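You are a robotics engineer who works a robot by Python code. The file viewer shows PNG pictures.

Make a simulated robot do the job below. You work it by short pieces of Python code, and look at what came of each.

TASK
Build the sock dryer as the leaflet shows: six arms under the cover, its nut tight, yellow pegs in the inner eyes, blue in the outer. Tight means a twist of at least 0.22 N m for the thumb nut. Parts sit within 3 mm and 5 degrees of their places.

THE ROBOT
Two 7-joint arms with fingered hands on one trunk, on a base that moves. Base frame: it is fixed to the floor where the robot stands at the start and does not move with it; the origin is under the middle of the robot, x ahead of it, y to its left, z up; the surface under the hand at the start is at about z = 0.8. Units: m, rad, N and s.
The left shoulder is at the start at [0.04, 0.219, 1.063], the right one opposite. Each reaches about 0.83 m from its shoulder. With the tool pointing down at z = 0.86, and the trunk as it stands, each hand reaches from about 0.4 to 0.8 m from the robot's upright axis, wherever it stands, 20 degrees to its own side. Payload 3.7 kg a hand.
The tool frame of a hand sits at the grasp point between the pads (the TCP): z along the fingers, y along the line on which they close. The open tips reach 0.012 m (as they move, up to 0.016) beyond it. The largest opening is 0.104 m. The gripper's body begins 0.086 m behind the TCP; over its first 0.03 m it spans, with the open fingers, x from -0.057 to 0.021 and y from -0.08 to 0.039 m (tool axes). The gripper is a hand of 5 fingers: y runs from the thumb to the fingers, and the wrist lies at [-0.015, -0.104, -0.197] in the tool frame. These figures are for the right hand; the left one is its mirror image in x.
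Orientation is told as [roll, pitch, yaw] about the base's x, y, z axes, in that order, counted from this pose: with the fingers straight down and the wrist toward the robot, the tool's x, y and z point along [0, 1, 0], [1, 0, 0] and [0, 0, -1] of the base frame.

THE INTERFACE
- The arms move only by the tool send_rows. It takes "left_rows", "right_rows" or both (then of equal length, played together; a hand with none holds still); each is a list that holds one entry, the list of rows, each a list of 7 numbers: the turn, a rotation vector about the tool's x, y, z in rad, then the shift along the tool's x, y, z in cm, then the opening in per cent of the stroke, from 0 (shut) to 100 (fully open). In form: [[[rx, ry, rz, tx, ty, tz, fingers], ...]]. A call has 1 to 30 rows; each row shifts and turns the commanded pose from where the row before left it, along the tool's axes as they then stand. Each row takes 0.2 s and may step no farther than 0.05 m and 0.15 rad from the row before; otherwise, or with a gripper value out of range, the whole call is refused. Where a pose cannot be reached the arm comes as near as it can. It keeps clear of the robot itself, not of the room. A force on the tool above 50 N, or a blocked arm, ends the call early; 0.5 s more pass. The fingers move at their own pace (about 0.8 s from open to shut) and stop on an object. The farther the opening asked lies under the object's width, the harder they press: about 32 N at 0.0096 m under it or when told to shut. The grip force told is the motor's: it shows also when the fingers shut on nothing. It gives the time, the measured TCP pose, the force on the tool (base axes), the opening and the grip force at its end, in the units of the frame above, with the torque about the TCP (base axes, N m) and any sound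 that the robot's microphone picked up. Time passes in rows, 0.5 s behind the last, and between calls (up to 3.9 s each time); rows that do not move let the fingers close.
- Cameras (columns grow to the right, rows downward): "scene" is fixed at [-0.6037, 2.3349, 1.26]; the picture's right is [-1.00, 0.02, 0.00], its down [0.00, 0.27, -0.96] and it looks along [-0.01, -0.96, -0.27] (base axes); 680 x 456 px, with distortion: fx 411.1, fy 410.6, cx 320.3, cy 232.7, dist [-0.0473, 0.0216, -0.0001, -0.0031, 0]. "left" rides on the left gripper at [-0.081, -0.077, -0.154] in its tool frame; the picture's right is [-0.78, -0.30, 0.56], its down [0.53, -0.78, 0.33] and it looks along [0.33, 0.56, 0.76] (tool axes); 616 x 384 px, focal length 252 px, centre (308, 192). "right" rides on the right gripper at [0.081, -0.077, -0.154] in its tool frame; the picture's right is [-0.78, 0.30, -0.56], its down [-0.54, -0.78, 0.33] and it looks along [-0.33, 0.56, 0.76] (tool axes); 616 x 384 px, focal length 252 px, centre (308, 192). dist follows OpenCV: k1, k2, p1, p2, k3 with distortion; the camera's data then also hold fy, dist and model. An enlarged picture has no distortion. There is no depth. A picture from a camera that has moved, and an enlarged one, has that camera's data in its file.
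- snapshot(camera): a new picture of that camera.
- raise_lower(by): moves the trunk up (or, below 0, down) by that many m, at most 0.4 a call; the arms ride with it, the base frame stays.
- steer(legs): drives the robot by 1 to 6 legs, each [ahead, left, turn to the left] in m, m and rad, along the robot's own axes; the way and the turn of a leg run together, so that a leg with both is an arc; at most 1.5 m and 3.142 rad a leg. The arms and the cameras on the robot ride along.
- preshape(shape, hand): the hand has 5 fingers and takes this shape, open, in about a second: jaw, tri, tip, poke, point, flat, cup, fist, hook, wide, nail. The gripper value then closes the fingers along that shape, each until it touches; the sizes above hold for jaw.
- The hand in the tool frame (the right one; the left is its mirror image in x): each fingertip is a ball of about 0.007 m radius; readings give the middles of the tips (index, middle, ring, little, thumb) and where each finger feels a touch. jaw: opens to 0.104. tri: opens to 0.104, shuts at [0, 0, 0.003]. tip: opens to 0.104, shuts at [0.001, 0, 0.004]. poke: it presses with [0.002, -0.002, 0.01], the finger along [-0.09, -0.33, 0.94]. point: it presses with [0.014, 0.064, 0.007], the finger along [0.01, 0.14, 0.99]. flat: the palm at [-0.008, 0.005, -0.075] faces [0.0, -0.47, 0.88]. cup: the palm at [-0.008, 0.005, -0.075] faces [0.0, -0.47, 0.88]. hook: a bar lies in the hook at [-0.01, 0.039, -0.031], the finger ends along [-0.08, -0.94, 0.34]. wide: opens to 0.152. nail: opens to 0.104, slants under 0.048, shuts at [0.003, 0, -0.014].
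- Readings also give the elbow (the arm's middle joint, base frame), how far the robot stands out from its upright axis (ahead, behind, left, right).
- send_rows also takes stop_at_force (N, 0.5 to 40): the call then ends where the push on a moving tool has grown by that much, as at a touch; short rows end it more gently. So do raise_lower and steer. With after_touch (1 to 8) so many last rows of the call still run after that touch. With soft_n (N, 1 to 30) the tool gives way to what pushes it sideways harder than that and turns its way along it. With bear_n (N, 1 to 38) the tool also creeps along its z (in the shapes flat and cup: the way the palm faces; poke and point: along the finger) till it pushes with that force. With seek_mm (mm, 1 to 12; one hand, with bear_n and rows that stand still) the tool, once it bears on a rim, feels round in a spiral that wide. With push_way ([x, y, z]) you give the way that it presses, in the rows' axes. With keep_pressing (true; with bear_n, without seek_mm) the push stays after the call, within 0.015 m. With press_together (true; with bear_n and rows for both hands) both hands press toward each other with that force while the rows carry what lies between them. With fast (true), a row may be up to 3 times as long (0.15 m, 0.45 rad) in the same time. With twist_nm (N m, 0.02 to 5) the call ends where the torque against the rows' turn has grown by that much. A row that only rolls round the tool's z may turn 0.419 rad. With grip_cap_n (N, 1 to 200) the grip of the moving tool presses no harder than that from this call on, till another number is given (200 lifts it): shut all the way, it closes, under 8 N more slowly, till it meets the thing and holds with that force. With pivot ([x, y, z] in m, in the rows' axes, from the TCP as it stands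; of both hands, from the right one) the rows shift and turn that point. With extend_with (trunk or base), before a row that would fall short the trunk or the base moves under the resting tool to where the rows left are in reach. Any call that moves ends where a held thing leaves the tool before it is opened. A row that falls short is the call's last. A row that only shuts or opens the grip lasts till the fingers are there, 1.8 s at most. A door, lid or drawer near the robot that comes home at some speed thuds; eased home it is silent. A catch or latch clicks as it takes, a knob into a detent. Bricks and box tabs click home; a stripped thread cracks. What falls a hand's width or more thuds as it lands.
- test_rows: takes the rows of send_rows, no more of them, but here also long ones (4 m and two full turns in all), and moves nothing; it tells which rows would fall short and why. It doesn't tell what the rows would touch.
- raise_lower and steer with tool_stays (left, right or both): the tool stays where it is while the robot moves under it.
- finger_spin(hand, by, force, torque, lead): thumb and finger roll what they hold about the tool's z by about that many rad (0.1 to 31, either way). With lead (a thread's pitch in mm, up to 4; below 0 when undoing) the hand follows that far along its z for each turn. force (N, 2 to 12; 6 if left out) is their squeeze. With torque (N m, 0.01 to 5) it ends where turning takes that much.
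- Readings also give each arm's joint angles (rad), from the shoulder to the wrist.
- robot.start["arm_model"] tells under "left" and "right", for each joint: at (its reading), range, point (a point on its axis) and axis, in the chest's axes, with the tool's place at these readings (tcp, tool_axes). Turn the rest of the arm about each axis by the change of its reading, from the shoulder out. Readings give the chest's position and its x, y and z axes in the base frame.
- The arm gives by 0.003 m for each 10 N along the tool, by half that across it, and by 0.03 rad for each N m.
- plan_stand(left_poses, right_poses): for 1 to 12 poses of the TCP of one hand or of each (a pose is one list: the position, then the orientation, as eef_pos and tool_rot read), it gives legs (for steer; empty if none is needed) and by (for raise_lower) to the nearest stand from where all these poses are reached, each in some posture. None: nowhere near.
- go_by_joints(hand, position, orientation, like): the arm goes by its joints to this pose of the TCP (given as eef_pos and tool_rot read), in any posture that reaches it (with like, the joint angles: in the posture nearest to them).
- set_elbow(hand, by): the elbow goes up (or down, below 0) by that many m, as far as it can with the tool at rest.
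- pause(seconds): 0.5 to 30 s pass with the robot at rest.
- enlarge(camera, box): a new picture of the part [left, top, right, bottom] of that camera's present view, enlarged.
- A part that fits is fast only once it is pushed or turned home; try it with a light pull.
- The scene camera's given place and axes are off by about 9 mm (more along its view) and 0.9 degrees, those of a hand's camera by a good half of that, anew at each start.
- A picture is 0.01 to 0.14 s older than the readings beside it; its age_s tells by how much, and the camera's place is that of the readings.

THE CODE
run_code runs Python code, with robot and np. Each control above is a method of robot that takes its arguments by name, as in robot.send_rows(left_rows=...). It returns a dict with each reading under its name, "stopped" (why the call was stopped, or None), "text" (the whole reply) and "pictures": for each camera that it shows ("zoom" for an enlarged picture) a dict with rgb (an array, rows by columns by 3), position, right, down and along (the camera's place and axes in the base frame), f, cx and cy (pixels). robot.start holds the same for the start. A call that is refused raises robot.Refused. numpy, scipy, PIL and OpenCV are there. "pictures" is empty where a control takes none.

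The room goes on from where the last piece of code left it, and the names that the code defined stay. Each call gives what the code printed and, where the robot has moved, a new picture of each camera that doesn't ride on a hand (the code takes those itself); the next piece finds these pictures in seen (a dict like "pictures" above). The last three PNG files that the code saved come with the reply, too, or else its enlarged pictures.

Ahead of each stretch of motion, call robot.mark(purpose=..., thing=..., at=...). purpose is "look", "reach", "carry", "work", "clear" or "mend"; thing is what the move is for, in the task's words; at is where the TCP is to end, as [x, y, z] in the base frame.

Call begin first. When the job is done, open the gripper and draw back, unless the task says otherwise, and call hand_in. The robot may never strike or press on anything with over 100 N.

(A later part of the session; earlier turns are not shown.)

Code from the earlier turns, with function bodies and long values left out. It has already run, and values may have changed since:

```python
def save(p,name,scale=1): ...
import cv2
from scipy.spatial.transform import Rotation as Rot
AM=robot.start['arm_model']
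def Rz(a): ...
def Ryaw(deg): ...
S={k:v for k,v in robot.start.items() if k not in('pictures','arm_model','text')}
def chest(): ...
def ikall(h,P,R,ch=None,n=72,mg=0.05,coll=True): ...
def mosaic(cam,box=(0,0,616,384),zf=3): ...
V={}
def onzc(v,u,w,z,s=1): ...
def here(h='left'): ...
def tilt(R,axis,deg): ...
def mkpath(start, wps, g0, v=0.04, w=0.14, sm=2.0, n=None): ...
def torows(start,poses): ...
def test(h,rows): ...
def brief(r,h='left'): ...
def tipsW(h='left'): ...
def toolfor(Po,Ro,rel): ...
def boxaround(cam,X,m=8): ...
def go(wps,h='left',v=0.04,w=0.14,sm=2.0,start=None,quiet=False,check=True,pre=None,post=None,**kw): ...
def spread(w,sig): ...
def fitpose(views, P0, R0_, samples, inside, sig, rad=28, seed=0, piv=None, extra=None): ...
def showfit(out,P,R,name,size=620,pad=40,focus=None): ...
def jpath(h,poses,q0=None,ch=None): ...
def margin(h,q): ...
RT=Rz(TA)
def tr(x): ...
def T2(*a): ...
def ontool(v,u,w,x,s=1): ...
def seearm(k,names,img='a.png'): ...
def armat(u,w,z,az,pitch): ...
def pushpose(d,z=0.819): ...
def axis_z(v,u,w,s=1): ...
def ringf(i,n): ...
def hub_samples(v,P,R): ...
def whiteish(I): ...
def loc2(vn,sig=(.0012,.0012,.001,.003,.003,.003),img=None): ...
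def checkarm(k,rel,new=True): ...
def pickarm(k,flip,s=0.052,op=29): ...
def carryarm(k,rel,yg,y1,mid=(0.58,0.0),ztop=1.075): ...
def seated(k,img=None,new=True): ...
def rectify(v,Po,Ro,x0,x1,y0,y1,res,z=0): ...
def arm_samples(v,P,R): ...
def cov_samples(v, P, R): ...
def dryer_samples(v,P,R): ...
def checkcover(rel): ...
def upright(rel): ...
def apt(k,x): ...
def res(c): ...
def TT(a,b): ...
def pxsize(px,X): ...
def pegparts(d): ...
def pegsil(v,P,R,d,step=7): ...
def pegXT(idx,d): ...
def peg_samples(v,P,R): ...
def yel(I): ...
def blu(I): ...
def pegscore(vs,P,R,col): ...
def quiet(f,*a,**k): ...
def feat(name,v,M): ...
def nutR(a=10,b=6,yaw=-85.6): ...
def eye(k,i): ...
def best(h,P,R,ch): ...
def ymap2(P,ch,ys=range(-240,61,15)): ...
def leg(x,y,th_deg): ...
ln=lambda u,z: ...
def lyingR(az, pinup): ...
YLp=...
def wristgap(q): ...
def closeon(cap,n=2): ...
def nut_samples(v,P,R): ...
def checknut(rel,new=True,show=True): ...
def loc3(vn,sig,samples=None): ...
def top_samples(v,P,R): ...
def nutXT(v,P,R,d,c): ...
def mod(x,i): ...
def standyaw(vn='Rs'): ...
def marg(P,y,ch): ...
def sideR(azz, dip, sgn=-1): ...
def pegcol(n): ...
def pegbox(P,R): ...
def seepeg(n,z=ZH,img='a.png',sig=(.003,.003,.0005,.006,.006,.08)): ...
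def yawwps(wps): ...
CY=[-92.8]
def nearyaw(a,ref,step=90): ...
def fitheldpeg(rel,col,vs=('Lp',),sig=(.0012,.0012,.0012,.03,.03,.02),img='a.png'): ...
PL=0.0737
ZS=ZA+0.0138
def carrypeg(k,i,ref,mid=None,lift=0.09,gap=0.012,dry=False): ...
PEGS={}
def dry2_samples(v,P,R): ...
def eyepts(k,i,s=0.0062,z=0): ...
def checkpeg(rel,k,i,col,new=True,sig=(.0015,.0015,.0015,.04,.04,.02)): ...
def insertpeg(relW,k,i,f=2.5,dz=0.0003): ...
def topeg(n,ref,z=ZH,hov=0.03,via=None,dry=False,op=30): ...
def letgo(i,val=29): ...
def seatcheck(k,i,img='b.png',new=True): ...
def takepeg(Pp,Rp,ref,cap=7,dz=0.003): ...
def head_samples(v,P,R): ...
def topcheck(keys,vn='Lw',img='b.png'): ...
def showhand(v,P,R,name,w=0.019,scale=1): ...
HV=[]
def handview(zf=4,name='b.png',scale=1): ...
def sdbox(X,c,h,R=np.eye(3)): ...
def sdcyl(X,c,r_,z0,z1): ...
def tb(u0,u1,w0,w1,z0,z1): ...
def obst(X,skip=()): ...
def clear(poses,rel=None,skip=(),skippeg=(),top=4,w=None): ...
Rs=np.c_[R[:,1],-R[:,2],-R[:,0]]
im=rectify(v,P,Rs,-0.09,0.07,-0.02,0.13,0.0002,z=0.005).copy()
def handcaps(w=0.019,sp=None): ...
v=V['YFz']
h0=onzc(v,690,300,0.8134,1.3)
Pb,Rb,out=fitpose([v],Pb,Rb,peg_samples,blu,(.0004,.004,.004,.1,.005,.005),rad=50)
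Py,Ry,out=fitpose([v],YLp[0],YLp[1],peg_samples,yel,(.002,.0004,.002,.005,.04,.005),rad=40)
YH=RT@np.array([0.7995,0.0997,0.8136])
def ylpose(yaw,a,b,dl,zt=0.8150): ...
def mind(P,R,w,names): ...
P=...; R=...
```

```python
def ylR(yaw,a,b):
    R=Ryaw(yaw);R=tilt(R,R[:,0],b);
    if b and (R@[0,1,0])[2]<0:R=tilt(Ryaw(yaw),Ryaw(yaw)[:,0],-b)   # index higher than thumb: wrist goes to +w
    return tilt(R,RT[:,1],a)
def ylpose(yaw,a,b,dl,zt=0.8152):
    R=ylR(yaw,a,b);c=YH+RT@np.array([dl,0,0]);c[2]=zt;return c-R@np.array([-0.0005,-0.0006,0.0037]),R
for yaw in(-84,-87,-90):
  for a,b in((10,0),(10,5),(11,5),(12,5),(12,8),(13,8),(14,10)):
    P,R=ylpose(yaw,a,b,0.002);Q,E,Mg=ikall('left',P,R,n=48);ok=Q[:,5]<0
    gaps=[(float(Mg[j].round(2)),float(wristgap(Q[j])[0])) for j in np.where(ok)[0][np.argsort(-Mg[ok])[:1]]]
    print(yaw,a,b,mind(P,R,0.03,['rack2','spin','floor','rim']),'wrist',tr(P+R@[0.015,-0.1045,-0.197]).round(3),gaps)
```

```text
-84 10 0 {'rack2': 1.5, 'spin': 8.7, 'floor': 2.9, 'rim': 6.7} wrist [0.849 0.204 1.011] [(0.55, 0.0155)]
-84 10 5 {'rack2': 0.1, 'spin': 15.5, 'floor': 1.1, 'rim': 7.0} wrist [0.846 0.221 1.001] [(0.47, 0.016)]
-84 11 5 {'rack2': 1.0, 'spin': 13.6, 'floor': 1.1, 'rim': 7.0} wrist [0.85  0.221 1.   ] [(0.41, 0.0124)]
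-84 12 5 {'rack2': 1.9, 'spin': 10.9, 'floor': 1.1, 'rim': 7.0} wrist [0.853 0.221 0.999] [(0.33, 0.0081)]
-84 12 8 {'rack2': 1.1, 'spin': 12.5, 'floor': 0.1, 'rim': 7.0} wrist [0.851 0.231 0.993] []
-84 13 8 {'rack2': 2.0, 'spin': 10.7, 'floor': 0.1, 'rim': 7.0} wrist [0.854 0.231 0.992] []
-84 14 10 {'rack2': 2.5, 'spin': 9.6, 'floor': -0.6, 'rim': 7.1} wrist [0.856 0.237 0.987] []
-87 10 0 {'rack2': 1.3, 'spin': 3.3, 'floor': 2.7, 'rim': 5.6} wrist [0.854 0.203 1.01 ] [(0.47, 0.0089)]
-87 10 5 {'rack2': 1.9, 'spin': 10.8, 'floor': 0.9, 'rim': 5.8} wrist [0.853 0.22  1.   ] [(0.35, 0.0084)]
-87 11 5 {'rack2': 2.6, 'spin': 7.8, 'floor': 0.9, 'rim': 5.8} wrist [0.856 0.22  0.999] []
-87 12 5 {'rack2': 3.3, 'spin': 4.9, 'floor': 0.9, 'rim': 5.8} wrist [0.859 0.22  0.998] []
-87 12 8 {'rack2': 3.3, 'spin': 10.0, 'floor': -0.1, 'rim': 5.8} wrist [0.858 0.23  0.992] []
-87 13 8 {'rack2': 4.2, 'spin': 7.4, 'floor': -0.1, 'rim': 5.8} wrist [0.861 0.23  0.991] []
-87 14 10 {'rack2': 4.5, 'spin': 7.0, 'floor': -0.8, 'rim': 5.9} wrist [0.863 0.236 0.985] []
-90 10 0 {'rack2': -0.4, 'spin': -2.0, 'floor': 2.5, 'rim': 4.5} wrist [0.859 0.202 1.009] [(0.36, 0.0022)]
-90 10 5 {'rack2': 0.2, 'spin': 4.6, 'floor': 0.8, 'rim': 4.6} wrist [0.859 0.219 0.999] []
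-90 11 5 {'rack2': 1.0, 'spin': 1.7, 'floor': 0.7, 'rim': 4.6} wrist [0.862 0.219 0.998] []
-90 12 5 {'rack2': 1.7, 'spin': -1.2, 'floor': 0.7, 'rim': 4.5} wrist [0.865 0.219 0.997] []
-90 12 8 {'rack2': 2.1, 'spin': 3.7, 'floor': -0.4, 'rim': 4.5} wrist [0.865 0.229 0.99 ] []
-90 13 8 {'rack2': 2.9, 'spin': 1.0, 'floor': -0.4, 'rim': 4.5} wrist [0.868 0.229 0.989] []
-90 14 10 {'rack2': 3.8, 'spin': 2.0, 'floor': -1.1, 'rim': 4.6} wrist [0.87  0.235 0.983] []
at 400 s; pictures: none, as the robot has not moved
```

```python
YP=(RT@np.array([0.8062,0.0982,0.8141]),YLp[1])
Pg,Rg_=ylpose(-86,10.5,3,0.002,0.8148)
print(mind(Pg,Rg_,0.03,['rack2','spin','floor','rim']))
relY=(Rg_.T@(YP[0]-Pg),Rg_.T@YP[1]);print(relY[0].round(4),(-relY[1][:,2]).round(3))
def swingwps(Pg,Rg_,rel):
    hcn=rel[0]-rel[1][:,2]*0.0069;H0=tr(Pg+Rg_@hcn);out=[]
    for du,z,da,dyaw,sp in((0.0025,0.826,4.5,0,0.006),(0.015,0.845,18.5,0,0.012),(0.029,0.868,38,0,0.016),(0.036,0.887,56,-3,0.02),(0.028,0.94,68,-8,0.03)):
        R=Rz(np.radians(dyaw))@tilt(Rg_,RT[:,1],-da);c=RT@np.array([H0[0]+du,H0[1],z]);out.append((c-R@hcn,R,0,sp))
    return out
def eyeposes(k,i,rel,near):
    p,ph=eye(k,i);c=[toolfor(np.r_[p[:2],ZS],Rz(ph+m*np.pi),rel) for m in(0,1)]
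    return min(c,key=lambda t:Rot.from_matrix(near.T@t[1]).magnitude())
sw=swingwps(Pg,Rg_,relY)
for k in(1,):
    Pe,Re=eyeposes(k,0,relY,sw[-1][1]);print('eye',k,Pe.round(4),Re.round(2))
    mid=(np.r_[0.74,0.02,1.07],Rot.from_matrix([sw[-1][1],Re]).mean([0.4,0.6]).as_matrix(),0)
    wps=sw+[mid,(Pe+[0.01,0.03,0.092],Re,0),(Pe+[0,0,0.072],Re,0,0.02),(Pe+[0,0,0.004],Re,0,0.01)]
    poses=mkpath((Pg,Rg_),wps,0,sm=1.5)
    clear(poses[1:12],relY,top=6);clear(poses[12:],relY,skippeg=['arm1'],top=6)
    for dz in(0,-0.05,-0.1):
        ch=chest();ch=(ch[0]+[0,0,dz],ch[1]);Q,E,Mg=ikall('left',Pg,Rg_,ch,n=48);ok=Q[:,5]<0;q0=Q[ok][Mg[ok].argmax()]
        qs,cst=jpath('left',poses,q0,ch);rg=np.array(AM['left']['range'])
        print(dz,len(poses),cst,None if qs is None else np.minimum(qs-rg[:,0],rg[:,1]-qs).min(1).round(2))
        if qs is not None and dz==0:print(qs[::3].round(2))
```

```text
{'rack2': 2.3, 'spin': 8.1, 'floor': 1.3, 'rim': 6.1}
[0.0043 0.0009 0.0036] [-0.946 -0.224  0.235]
eye 1 [ 0.6321 -0.1902  1.013 ] [[ 0.32 -0.58  0.74]
 [ 0.03 -0.78 -0.63]
 [ 0.95  0.22 -0.23]]
   clear: rack2 2.1 @0 [-0.006  0.032 -0.038] | peg:floor 3.9 @0  | peg:BS 4.6 @0  | rim 6.4 @0 [ 0.    -0.016  0.004] | floor 8.9 @0 [ 0.    -0.016  0.004] | peg:rack2 10.1 @5 
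   clear: arm1 1.7 @18 [-0.001 -0.021 -0.005] | peg20 12.9 @18 [-0.011  0.03  -0.077] | arm2 22.7 @18 [-0.011  0.03  -0.077] | cover 28.1 @18 [-0.004  0.028 -0.018] | peg:cover 48.9 @12  | peg:rack2 51.4 @0 
0 31 2.942744040600191 [0.41 0.42 0.44 0.5  0.58 0.66 0.76 0.82 0.77 0.73 0.7  0.69 0.7  0.62 0.55 0.49 0.42 0.36 0.3  0.26 0.23 0.22 0.23 0.25 0.26 0.27 0.29 0.3  0.32
 0.34 0.34]
[[ 0.31  1.03  0.35  0.49  1.43 -1.6  -1.6 ]
 [-0.02  0.95  0.66  0.93  1.41 -1.51 -1.5 ]
 [-0.28  0.8   0.88  1.35  1.36 -1.25 -1.57]
 [-0.42  0.66  0.98  1.58  1.43 -1.01 -1.86]
 [-0.45  0.61  1.05  1.82  1.54 -1.02 -1.94]
 [-0.4   0.64  1.    2.02  1.61 -1.   -1.83]
 [-0.36  0.69  0.75  2.21  1.48 -0.79 -1.65]
 [-0.15  0.73  0.38  2.29  1.16 -0.67 -1.42]
 [-0.15  0.73  0.23  2.25  1.03 -0.55 -1.38]
 [-0.21  0.76  0.17  2.21  1.04 -0.42 -1.43]
 [-0.24  0.74  0.14  2.17  1.1  -0.36 -1.53]]
-0.05 31 4.170267997821131 [0.59 0.5  0.52 0.36 0.31 0.29 0.33 0.33 0.34 0.35 0.37 0.41 0.46 0.53 0.51 0.46 0.39 0.33 0.27 0.23 0.2  0.19 0.19 0.2  0.21 0.21 0.22 0.23 0.25
 0.26 0.26]
-0.1 31 4.508967777653067 [0.57 0.6  0.57 0.51 0.42 0.39 0.39 0.34 0.31 0.28 0.26 0.25 0.32 0.33 0.35 0.37 0.39 0.33 0.27 0.23 0.2  0.19 0.19 0.19 0.19 0.19 0.19 0.19 0.2
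 0.21 0.21]
at 400 s; pictures: none, as the robot has not moved
```

```python
P0,R0_=here();Ph=Pg+RT@np.array([0.002,0,0.068])
wps=[(P0+[0,0,0.028],R0_,28,0.02),(np.r_[0.64,-0.33,1.06],Ryaw(-67),30),(np.r_[0.71,-0.08,1.05],ylR(-80,3,1),30),(Ph+[-0.008,-0.02,0.05],ylR(-85,9,2.5),30),(Ph,Rg_,30,0.025)]
poses=mkpath((P0,R0_),wps,27);clear(poses[2:],skip=['peg-10'])
qs,cst=jpath('left',poses+[(Pg,Rg_,30)]);print(cst,qs[::4].round(2),qs[-1].round(2),[wristgap(q)[0] for q in qs[-6:]])
p2=mkpath((Pg,Rg_),sw+[mid,(Pe+[0.01,0.03,0.092],Re,0),(Pe+[0,0,0.072],Re,0,0.02),(Pe+[0,0,0.004],Re,0,0.01)],0,sm=1.5);q2,c2=jpath('left',p2,qs[-1]);print(c2,q2[::3].round(2))
letgo(0,27)
robot.mark(purpose='reach',thing='yellow peg',at=[float(a) for a in Pg])
r=go(wps);CY[0]=-86
seatcheck(-1,0)
V['Lw']=mosaic('left',(200,60,480,330),5);save(V['Lw'],'c.png',0.7)
print(wristgap(S['left_joint angles'])[:2],S['left_elbow'])
```

```text
clear: spin 10.5 @17 [ 0.032 -0.04  -0.122] | rack2 11.3 @17 [ 0.    -0.022  0.004] | peg00 32.1 @2 [-0.001  0.022  0.004] | nut 35.6 @1 [-0.    -0.025 -0.001]
4.096445647456299 [[ 1.67  0.66 -1.71  1.4   1.28 -0.96  0.66]
 [ 1.66  0.97 -1.57  1.61  1.4  -1.04  0.39]
 [ 1.15  1.38 -0.97  1.72  1.64 -1.12 -0.13]
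 [-0.2   1.3   0.46  1.52  1.78 -1.32 -0.67]
 [-0.07  1.17  0.49  0.99  1.71 -1.6  -1.2 ]
 [ 0.35  1.06  0.21  0.44  1.53 -1.58 -1.61]] [ 0.35  1.06  0.21  0.44  1.53 -1.58 -1.61] [np.float64(0.0895), np.float64(0.0688), np.float64(0.0499), np.float64(0.0399), np.float64(0.0375), np.float64(0.0079)]
2.9778091561652342 [[ 0.3   1.04  0.3   0.49  1.48 -1.59 -1.59]
 [-0.02  0.95  0.66  0.93  1.41 -1.51 -1.5 ]
 [-0.28  0.8   0.88  1.35  1.36 -1.25 -1.57]
 [-0.42  0.66  0.98  1.58  1.43 -1.01 -1.86]
 [-0.45  0.61  1.05  1.82  1.54 -1.02 -1.94]
 [-0.4   0.64  1.    2.02  1.61 -1.   -1.83]
 [-0.36  0.69  0.75  2.21  1.48 -0.79 -1.65]
 [-0.15  0.73  0.38  2.29  1.16 -0.67 -1.42]
 [-0.15  0.73  0.23  2.25  1.03 -0.55 -1.38]
 [-0.21  0.76  0.17  2.21  1.04 -0.42 -1.43]
 [-0.24  0.74  0.14  2.17  1.1  -0.36 -1.53]]
t 401.2 stopped None | left [0.6255, -0.3733, 1.0179] [ -0.1  -0.4 -63.7] F [0.3, 0.1, 1.1] T [0.02, -0.03, -0.02] w 0.0299 gf 6.8
   tips [[-0.0001, 0.0216, 0.0037], [0.0082, -0.004, -0.0505], [0.0247, -0.0072, -0.0569], [0.0364, -0.0082, -0.063], [-0.0005, -0.0226, 0.0034]]
t 406.3 stopped None | left [0.7936, 0.1603, 0.886] [-10.6  -3.  -85.3] F [0.7, -0.3, -0.1] T [0.02, 0.0, 0.03] w 0.0321 gf 0.1
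   rows 20 err mm [-0.7 -0.7 -0.6] deg [-0.03  0.06  0.17] q [ 1.27  1.48 -1.94  0.75  2.83 -1.28 -1.66]
   fit d mm [-0.4  0.1  0.2] deg [-0.1  0.1 -0.1] [(31, 66, 0.18)]
seat -1 0 mm [-0.   0.4  0.2] tilt [ 0.1 -0. ]
(np.float64(0.0456), np.float64(0.0061)) [0.5648, 0.2771, 1.1904]
at 406 s; pictures: scene, b.png, c.png
```

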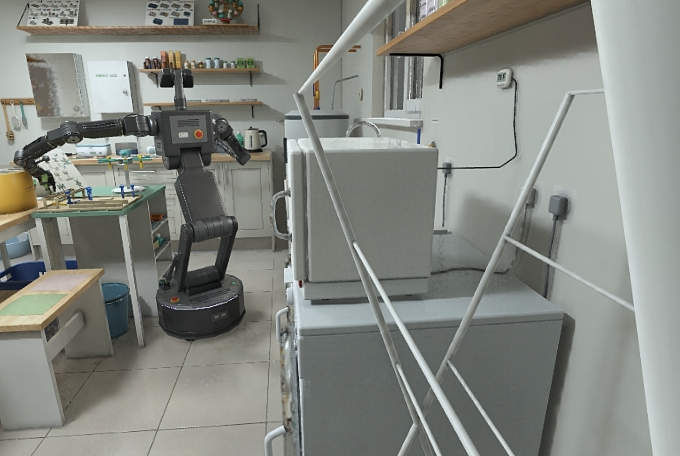

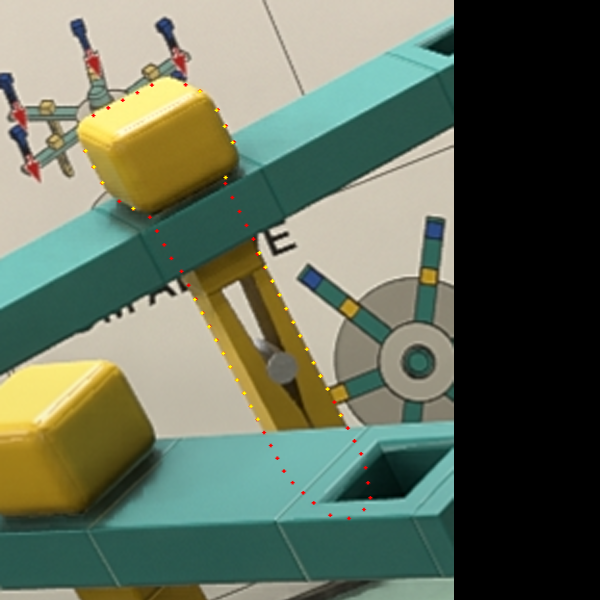

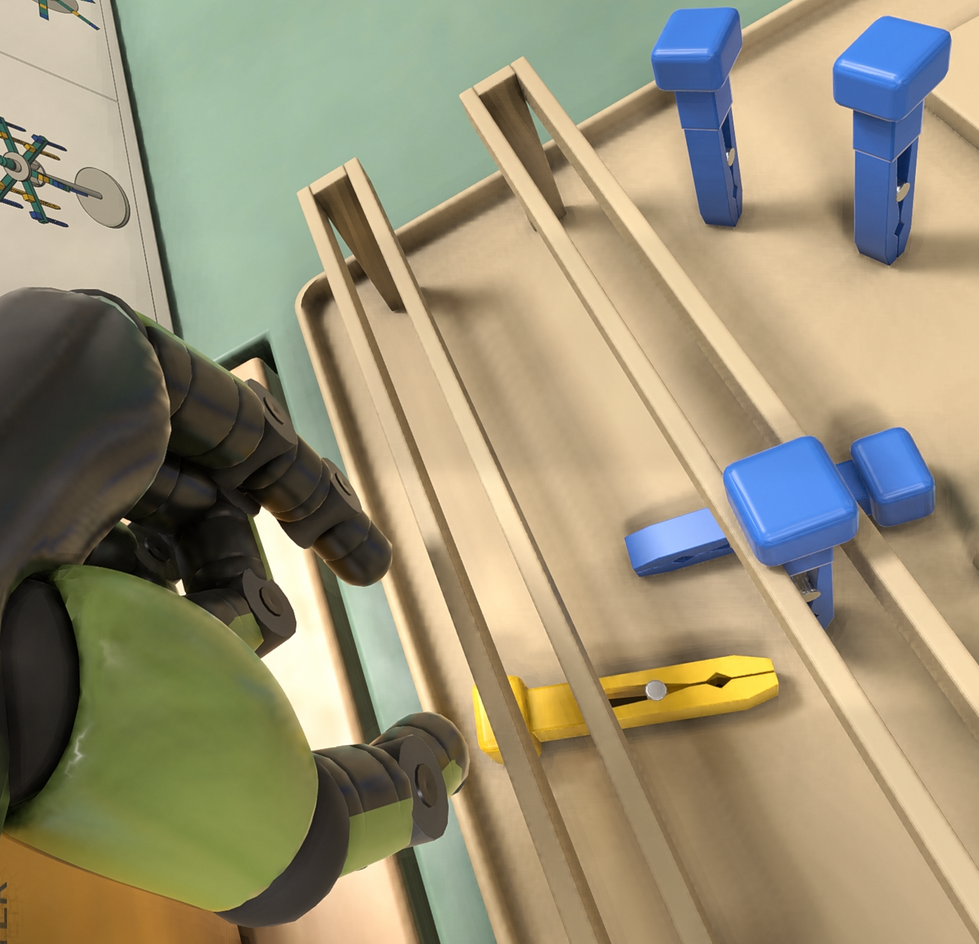

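```python
v=V['Lw'];V['YLh']=v
Py,Ry,out=fitpose([v],YP[0],YP[1],peg_samples,yel,(.002,.0003,.002,.004,.03,.004),rad=30);showfit(out,Py,Ry,'a.png',700,40)
print('yellow head c',tr(Py-Ry[:,2]*0.0069).round(4),'foot',tr(Py-Ry[:,2]*PL).round(4),'az',np.degrees(np.arctan2(-Ry[1,2],-Ry[0,2])).round(1))
im=rectify(v,np.zeros(3),RT,0.70,0.83,0.02,0.15,0.00015,z=0.8665).copy()
for u in(0.710,0.732,0.770,0.7915):
    x=int(round((u-0.70)/0.00015));cv2.line(im,(x,0),(x,im.shape[0]),(255,0,0),1)
save(im,'b.png')
P,R=here();print('TCP tray',tr(P).round(4),'plan',tr(Ph).round(4))
def testposes(poses,start=None):
    return test('left',torows(start or here(),poses))
print(testposes(mkpath((P,R),[(Pg,Rg_,30)],30,v=0.01)))
```

```text
fit d mm [-0.3  0.2 -0.3] deg [ 0.1 -0.6  0.3] [(106, 131, 0.41)]
yellow head c [0.7991 0.0995 0.8138] foot [0.7342 0.1148 0.8092] az 171.2
TCP tray [0.8039 0.0987 0.8858] plan [0.8047 0.0993 0.8864]
every row is in reach
left fingertips at the last pose, as now bent (base frame): [[0.794, 0.137, 0.815], [0.808, 0.168, 0.862], [0.827, 0.172, 0.868], [0.838, 0.175, 0.872], [0.79, 0.183, 0.814]]
at 406 s; pictures: scene, a.png, b.png
```

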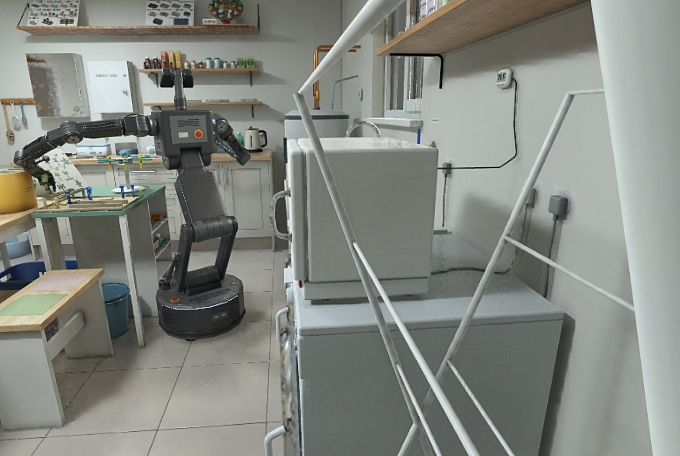

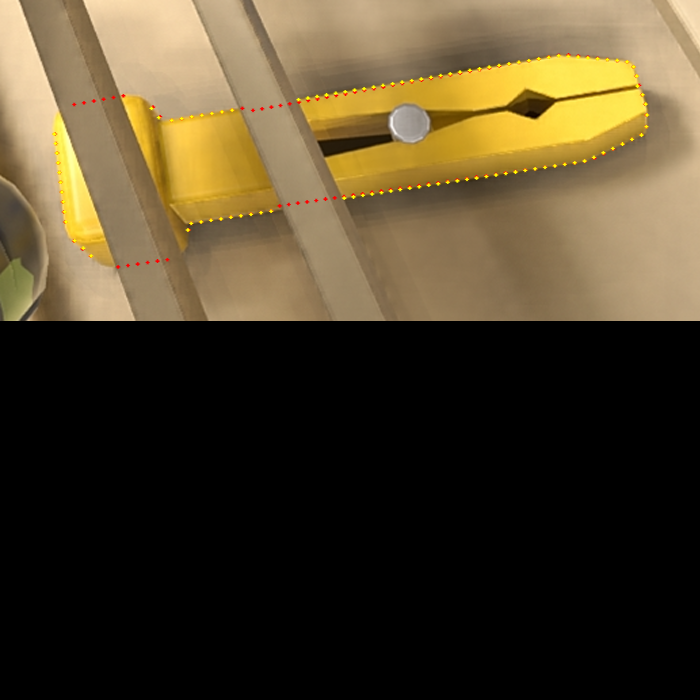

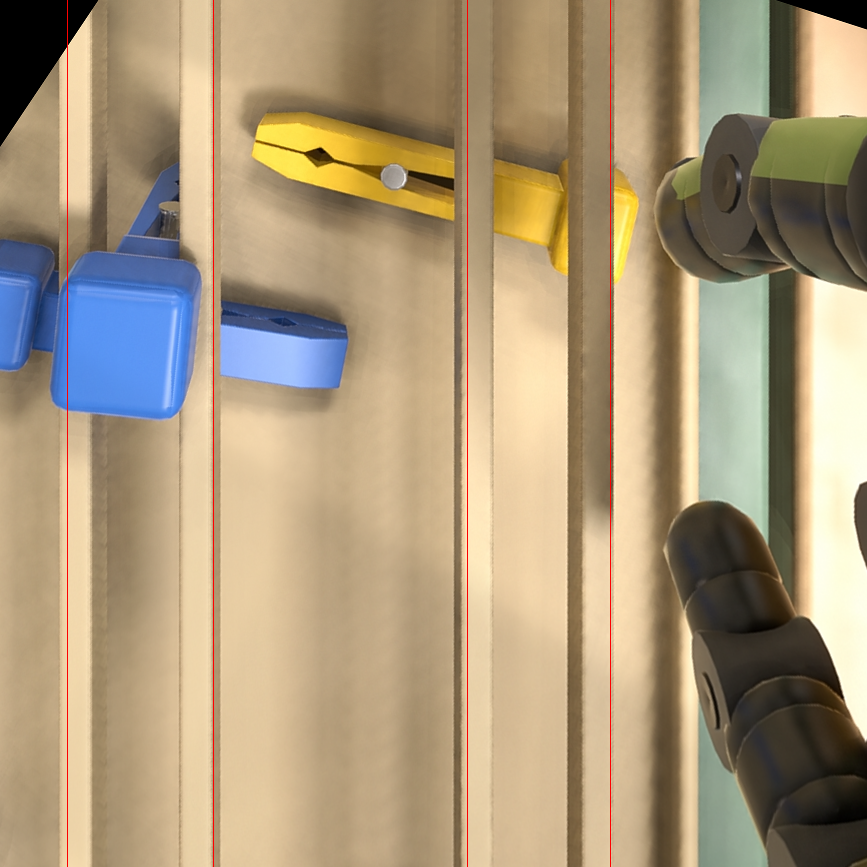

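```python
Pg2=Pg+RT@np.array([0.0002,-0.0002,0.0003])
r=go([(Pg2+RT@np.array([0.0017,0,0.05]),Rg_,30,0.01),(Pg2+RT@np.array([0.001,0,0.012]),Rg_,30,0.01),(Pg2,Rg_,30,0.004)],sm=1.0,stop_at_force=3.5)
print(wristgap(S['left_joint angles'])[:2],S['left_elbow'],tr(tipsW()[0]).round(4),tr(tipsW()[4]).round(4))
V['Lw']=mosaic('left',(230,120,430,320),6);v=V['Lw']
Py,Ry,out=fitpose([v],Py,Ry,peg_samples,yel,(.002,.0005,.002,.004,.03,.004),rad=30);showfit(out,Py,Ry,'a.png',900,120)
P,R=here();print('head centre in tool mm',(R.T@(Py-Ry[:,2]*0.0069-P)*1000).round(1),tr(Py-Ry[:,2]*0.0069).round(4))
V['Rt']=mosaic('right',boxaround('right',P+handcaps()[:,:3]@R.T,15),6);save(V['Rt'],'b.png',1.2)
```

```text
t 409.6 stopped None | left [0.7939, 0.1606, 0.8179] [-10.2  -3.3 -85.7] F [0.0, 0.2, 0.7] T [0.02, 0.0, -0.03] w 0.0325 gf 0.1
   rows 10 err mm [ 0.9 -0.6 -1.9] deg [-0.2  -0.22 -0.4 ] q [ 0.74  1.3  -1.48  0.48  2.88 -1.33 -1.78]
(np.float64(0.0042), np.float64(0.0042)) [0.5746, 0.2445, 1.1344] [0.8033 0.0756 0.8136] [0.8027 0.1208 0.8123]
   fit d mm [-0.5 -0.6  0.5] deg [-0.2 -0.2  0. ] [(153, 212, 0.53)]
head centre in tool mm [-3.5 -0.7  4.2] [0.7995 0.0989 0.8133]
at 410 s; pictures: scene, a.png, b.png
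```

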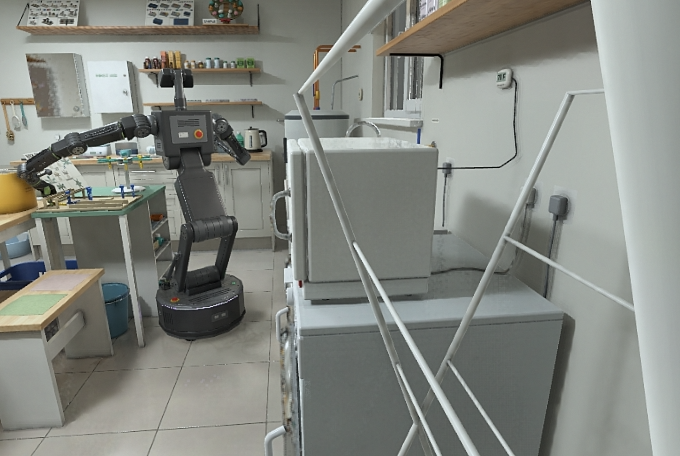

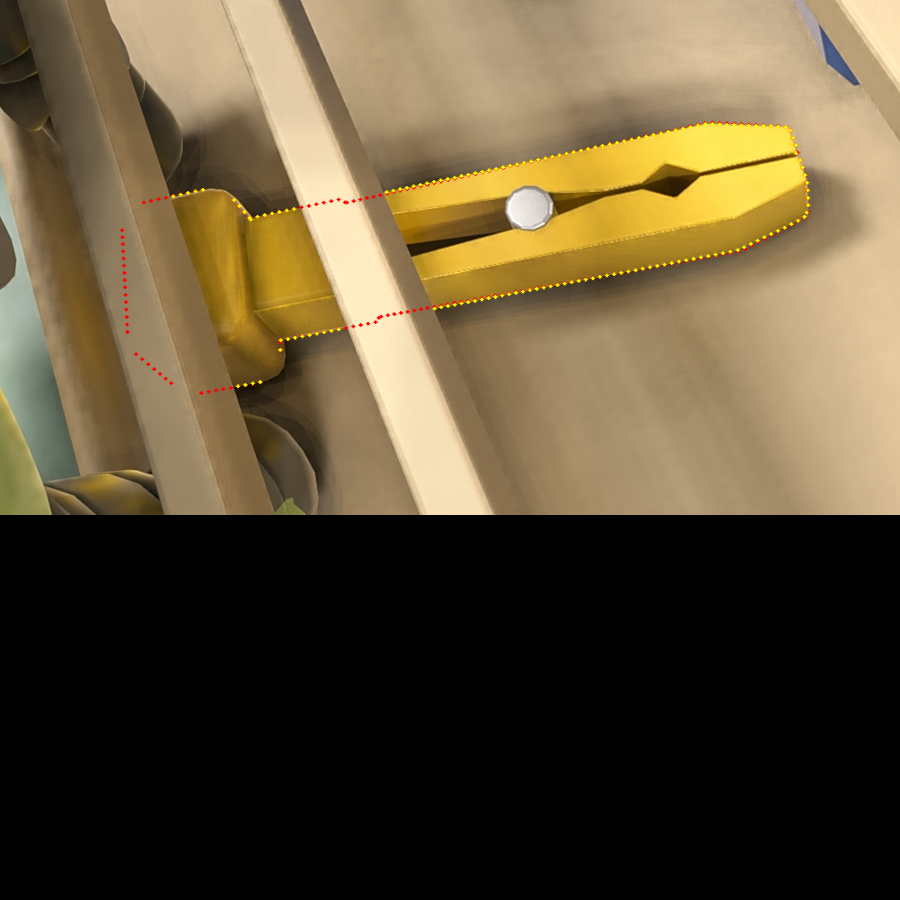

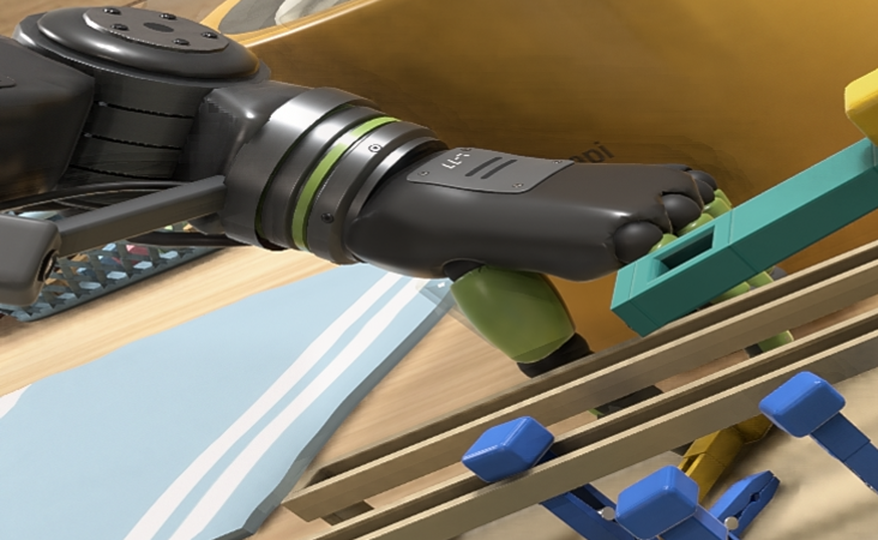

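```python
r=robot.send_rows(left_rows=[[[0,0,0,-0.16,0,-0.03,26]]],stop_at_force=2.0);brief(r)
r=closeon(8,1)
V['Lw']=mosaic('left',(230,120,430,320),6);v=V['Lw']
Py,Ry,out=fitpose([v],Py,Ry,peg_samples,yel,(.002,.001,.002,.02,.1,.05),rad=50,piv=[0,0,-0.007]);showfit(out,Py,Ry,'a.png',900,120)
P,R=here();relY=(R.T@(Py-P),R.T@Ry);print('head centre in tool mm',(R.T@(Py-Ry[:,2]*0.0069-P)*1000).round(1),tr(Py-Ry[:,2]*0.0069).round(4),'foot',tr(Py-Ry[:,2]*PL).round(4),(-relY[1][:,2]).round(3))
```

```text
t 410.4 stopped None | left [0.792, 0.1601, 0.8194] [-10.2  -3.3 -85.7] F [1.0, 0.9, -0.4] T [0.03, -0.01, 0.0] w 0.0279 gf 6.6
t 411.2 stopped None | left [0.7919, 0.1602, 0.8194] [-10.3  -3.2 -85.8] F [-0.9, 0.5, 0.3] T [0.0, -0.05, -0.04] w 0.0232 gf 8.5
   tips [-0.0009, 0.0136, 0.0028] [-0.0015, -0.016, 0.0022]
   fit d mm [0.3 0.8 0.2] deg [-1.5  5.2  2.9] [(144, 206, 0.53)]
head centre in tool mm [-2.3 -0.6  5.3] [0.7997 0.0992 0.8141] foot [0.7339 0.1087 0.8073] [-0.952 -0.145  0.268]
at 411 s; pictures: scene, a.png
```

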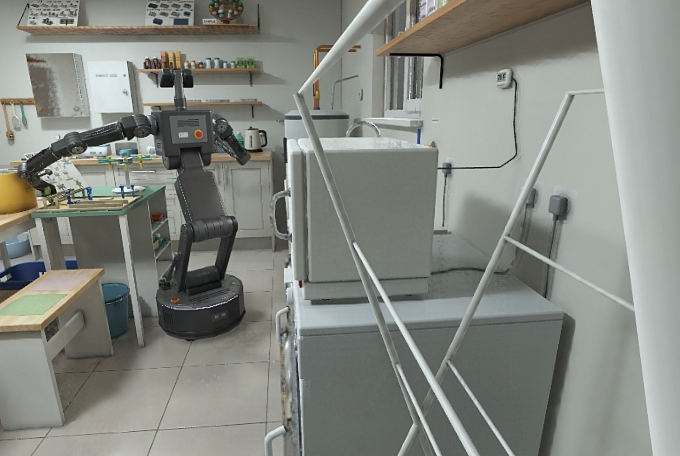

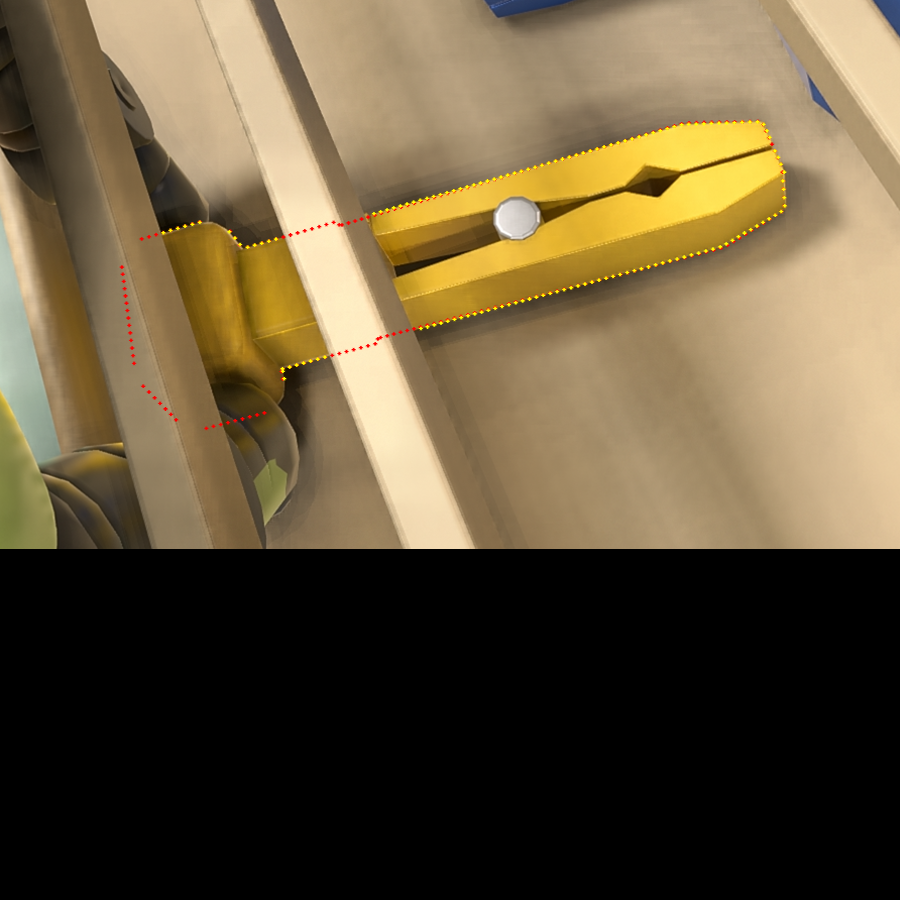

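```python
P,R=here();sw=swingwps(P,R,relY);poses=mkpath((P,R),sw,0,sm=1.5);clear(poses,relY,top=7);print(testposes(poses))
qs,cst=jpath('left',poses);print(cst,None if qs is None else qs[::2].round(2))
```

```text
clear: peg:floor -0.9 @0  | rack2 1.9 @1 [-0.006  0.032 -0.038] | peg:BS 2.9 @0  | floor 4.1 @0 [ 0.    -0.016  0.004] | rim 5.6 @0 [ 0.    -0.016  0.004] | spin 9.8 @0 [ 0.015 -0.104 -0.197] | peg:rack2 11.2 @5 
every row is in reach
left fingertips at the last pose, as now bent (base frame): [[0.814, 0.148, 0.942], [0.77, 0.172, 0.982], [0.774, 0.174, 1.0], [0.775, 0.175, 1.012], [0.816, 0.178, 0.942]]
3.5451251689335423 [[ 0.65  1.31 -1.3   0.53  2.77 -1.31 -1.76]
 [ 0.14  1.4  -0.63  0.77  2.59 -1.16 -1.71]
 [-0.95  1.39  0.51  1.12  2.49 -0.86 -1.74]
 [-0.94  1.15  0.75  1.37  2.05 -0.71 -1.66]
 [-0.86  0.97  0.82  1.52  1.84 -0.62 -1.78]
 [-0.86  0.84  0.94  1.65  1.86 -0.6  -2.01]]
at 411 s; pictures: scene
```

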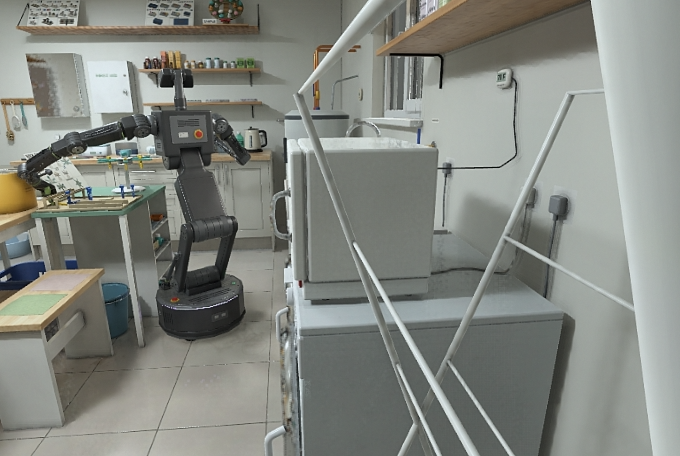

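```python
sw=[(p+[0,0,dz],r_,g,s) for (p,r_,g,s),dz in zip(sw,(0.002,0.0025,0.002,0.002,0))]
pe,_=eye(1,0)
robot.mark(purpose='carry',thing='yellow peg',at=[float(pe[0]),float(pe[1]),1.013])
r=go(sw,w=0.08,sm=1.5,stop_at_force=4)
P,R=here()
V['Lp']=mosaic('left',boxaround('left',pegbox(P+R@relY[0],R@relY[1]),30),4);V['Rp']=mosaic('right',boxaround('right',pegbox(P+R@relY[0],R@relY[1]),14),6)
relY=fitheldpeg(relY,yel,('Lp','Rp'),(.0015,.0015,.0015,.06,.06,.04));print((-relY[1][:,2]).round(3),S['left_elbow'])
```

```text
t 419.1 stopped None | left [0.8136, 0.1628, 0.9445] [ 57.6  -1.3 -96.4] F [0.4, -0.1, -0.5] T [0.0, -0.02, 0.0] w 0.0222 gf 7.6
   rows 19 err mm [-1.6  0.4  0.5] deg [-0.23  0.19  0.24] q [-0.7   0.73  0.99  1.68  1.69 -0.77 -1.99]
   fit d mm [-0.3 -0.5  0.1] deg [ 0.1  0.1 -2.6] [(121, 133, 0.38), (36, 47, 0.5)]
rel [4.6 0.7 3.9] peg axis in tool deg [-54.6  -8.2]
[-0.953 -0.143  0.267] [0.3848, 0.3625, 1.0341]
at 419 s; pictures: scene, a.png
```

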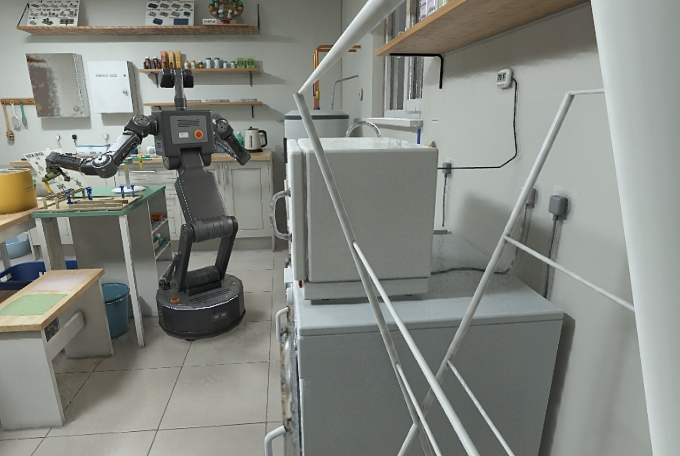

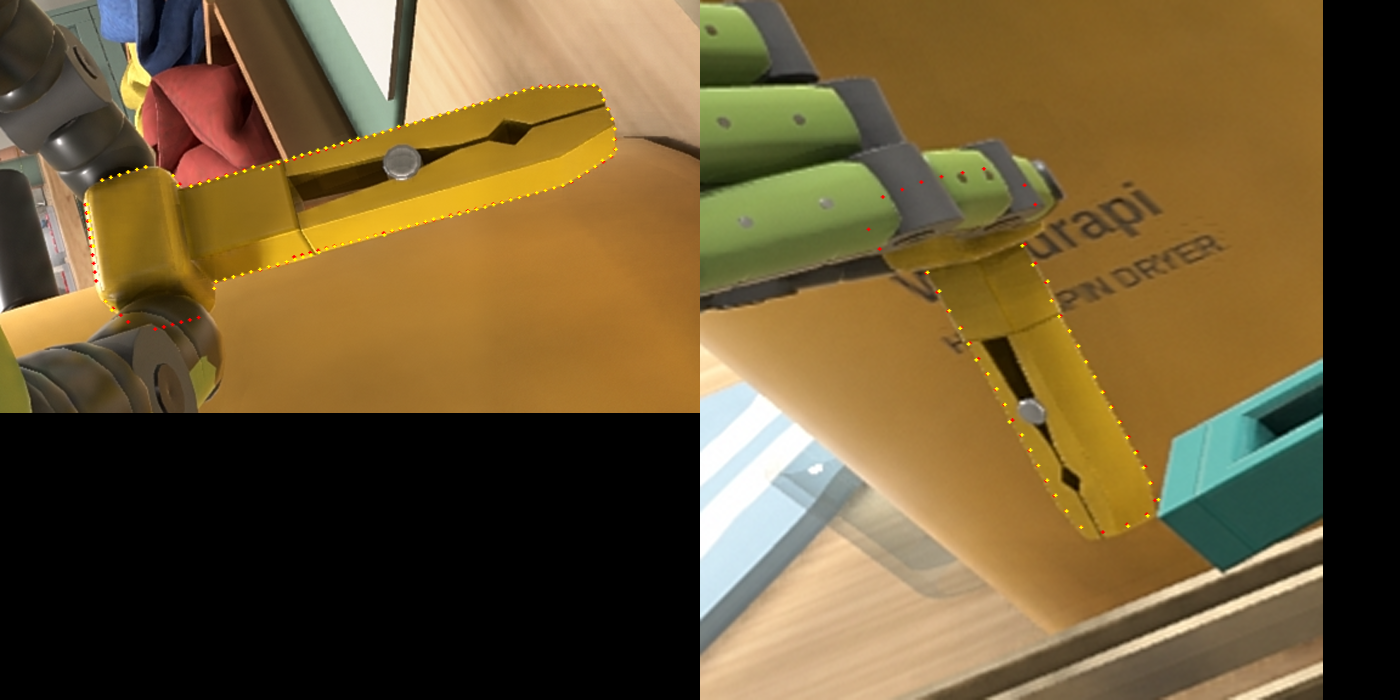

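```python
P,R=here();Pe,Re=eyeposes(1,0,relY,R);print(Pe,Re.round(2))
def slerp(Ra,Rb,t):return Ra@Rot.from_rotvec(t*Rot.from_matrix(Ra.T@Rb).as_rotvec()).as_matrix()
wps=[(np.r_[0.795,0.125,1.0],slerp(R,Re,0.15),0),(np.r_[0.725,-0.02,1.09],slerp(R,Re,0.65),0),(Pe+[0.012,0.028,0.092],Re,0),(Pe+[0,0,0.072],Re,0,0.02)]
poses=mkpath((P,R),wps,0);clear(poses,relY,top=6)
ins=mkpath((wps[-1][0],Re),[(Pe+[0,0,0.002],Re,0,0.01)],0);clear(ins,relY,skippeg=['arm1'],top=6)
print(testposes(poses+ins))
r=go(wps)
print(S['left_elbow'])
relW,relY=checkpeg(relY,1,0,yel,sig=(.0015,.0015,.0015,.03,.03,.03))
```

```text
[ 0.6318 -0.1898  1.013 ] [[ 0.3  -0.6   0.74]
 [-0.05 -0.79 -0.61]
 [ 0.95  0.14 -0.27]]
   clear: peg:arm1 11.0 @14  | peg:rack2 22.1 @0  | peg:cover 50.1 @14  | spin 58.2 @0 [ 0.    -0.016  0.004] | peg:spin 68.1 @0  | peg:rim 69.5 @0 
   clear: arm1 1.1 @8 [ 0.    -0.016  0.004] | peg20 11.5 @8 [-0.011  0.03  -0.077] | arm2 20.9 @8 [-0.011  0.03  -0.077] | cover 26.7 @8 [-0.004  0.028 -0.018] | peg:cover 48.9 @2  | nut 56.4 @5 [-0.004  0.03  -0.024]
every row is in reach
left fingertips at the last pose, as now bent (base frame): [[0.625, -0.203, 1.013], [0.592, -0.152, 1.036], [0.594, -0.148, 1.053], [0.594, -0.145, 1.066], [0.643, -0.179, 1.01]]
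t 423.2 stopped None | left [0.6319, -0.1905, 1.0826] [  74.1   -8.1 -127.4] F [-0.3, -0.1, 1.0] T [0.01, 0.04, 0.01] w 0.017 gf 8.1
   rows 15 err mm [-0.9  0.6 -2.9] deg [ 0.37  0.29 -0.3 ] q [-0.15  1.01  0.17  2.29  0.89 -0.49 -1.06]
[0.5017, 0.2879, 1.0448]
   fit d mm [1.4 0.4 0.9] deg [0.1 0.1 0.2] [(264, 777, 0.51)]
   fit d mm [-2.4 -1.1  1. ] deg [0.1 0.1 0.2] [(351, 768, 0.61)]
   fit d mm [ 0.7 -0.7 -0.8] deg [ 0.9  1.9 -1.6] [(116, 132, 0.47), (62, 79, 0.66)]
foot-eye mm (along,across,up) [-2.5  2.6  7.3] head [-0.2  1.  81. ] yaw err -2.0 rel mm [ 4.1 -0.4  4.9]
at 423 s; pictures: scene, a.png
```

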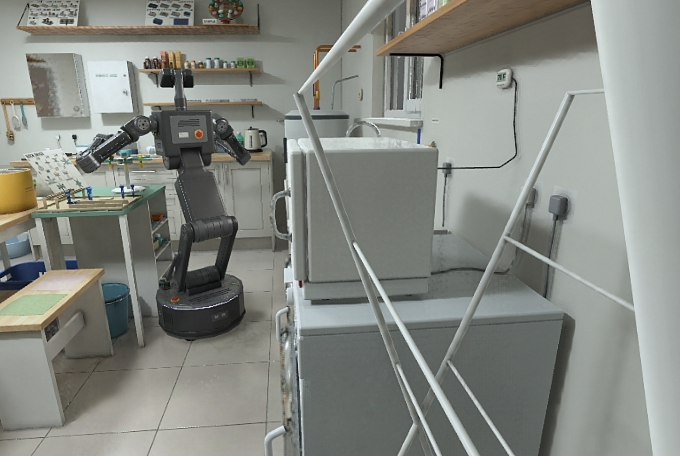

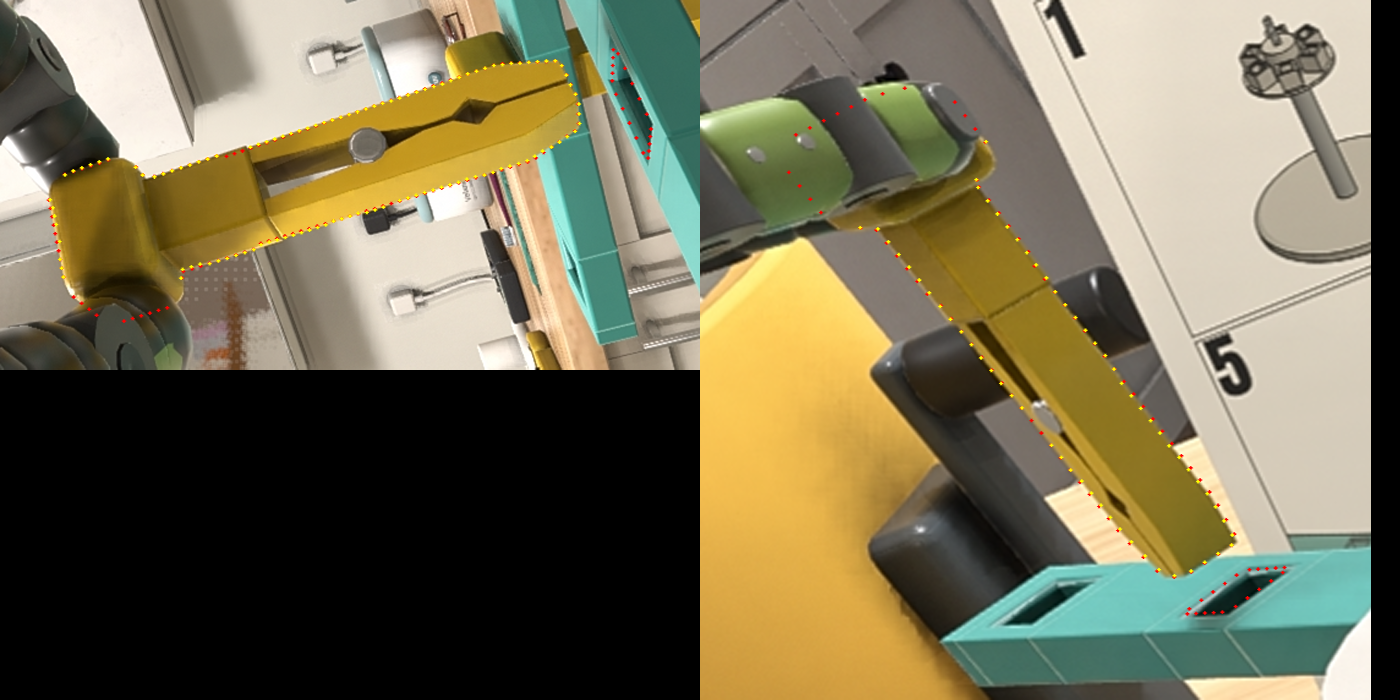

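```python
r=insertpeg(relW,1,0,dz=0.0015)
relW,relY=checkpeg(relY,1,0,yel,sig=(.0015,.0015,.0015,.03,.03,.03))
```

```text
t 426.6 stopped None | left [0.6335, -0.1908, 1.017] [  75.5   -6.1 -125.4] F [-0.1, 0.2, -0.1] T [-0.04, -0.01, -0.03] w 0.0169 gf 8.0
   rows 10 err mm [ 0.1 -2.  -0.1] deg [-0.06 -0.56  0.17] q [-0.22  0.89  0.06  2.22  0.7  -0.38 -1.13]
   fit d mm [ 1.3 -1.5  0.6] deg [0.2 0.1 0.1] [(202, 799, 0.6)]
   fit d mm [-1.8 -0.7  0.8] deg [ 0. -0.  0.] [(320, 767, 0.65)]
   fit d mm [-0.3  0.   0.3] deg [-0.  -0.6  0.3] [(98, 133, 0.46), (4, 66, 0.11)]
foot-eye mm (along,across,up) [  0.7  -0.8 -57.8] head [-0.3 -0.1 15.8] yaw err 0.5 rel mm [ 4.3 -0.   4.8]
at 427 s; pictures: scene, a.png
```

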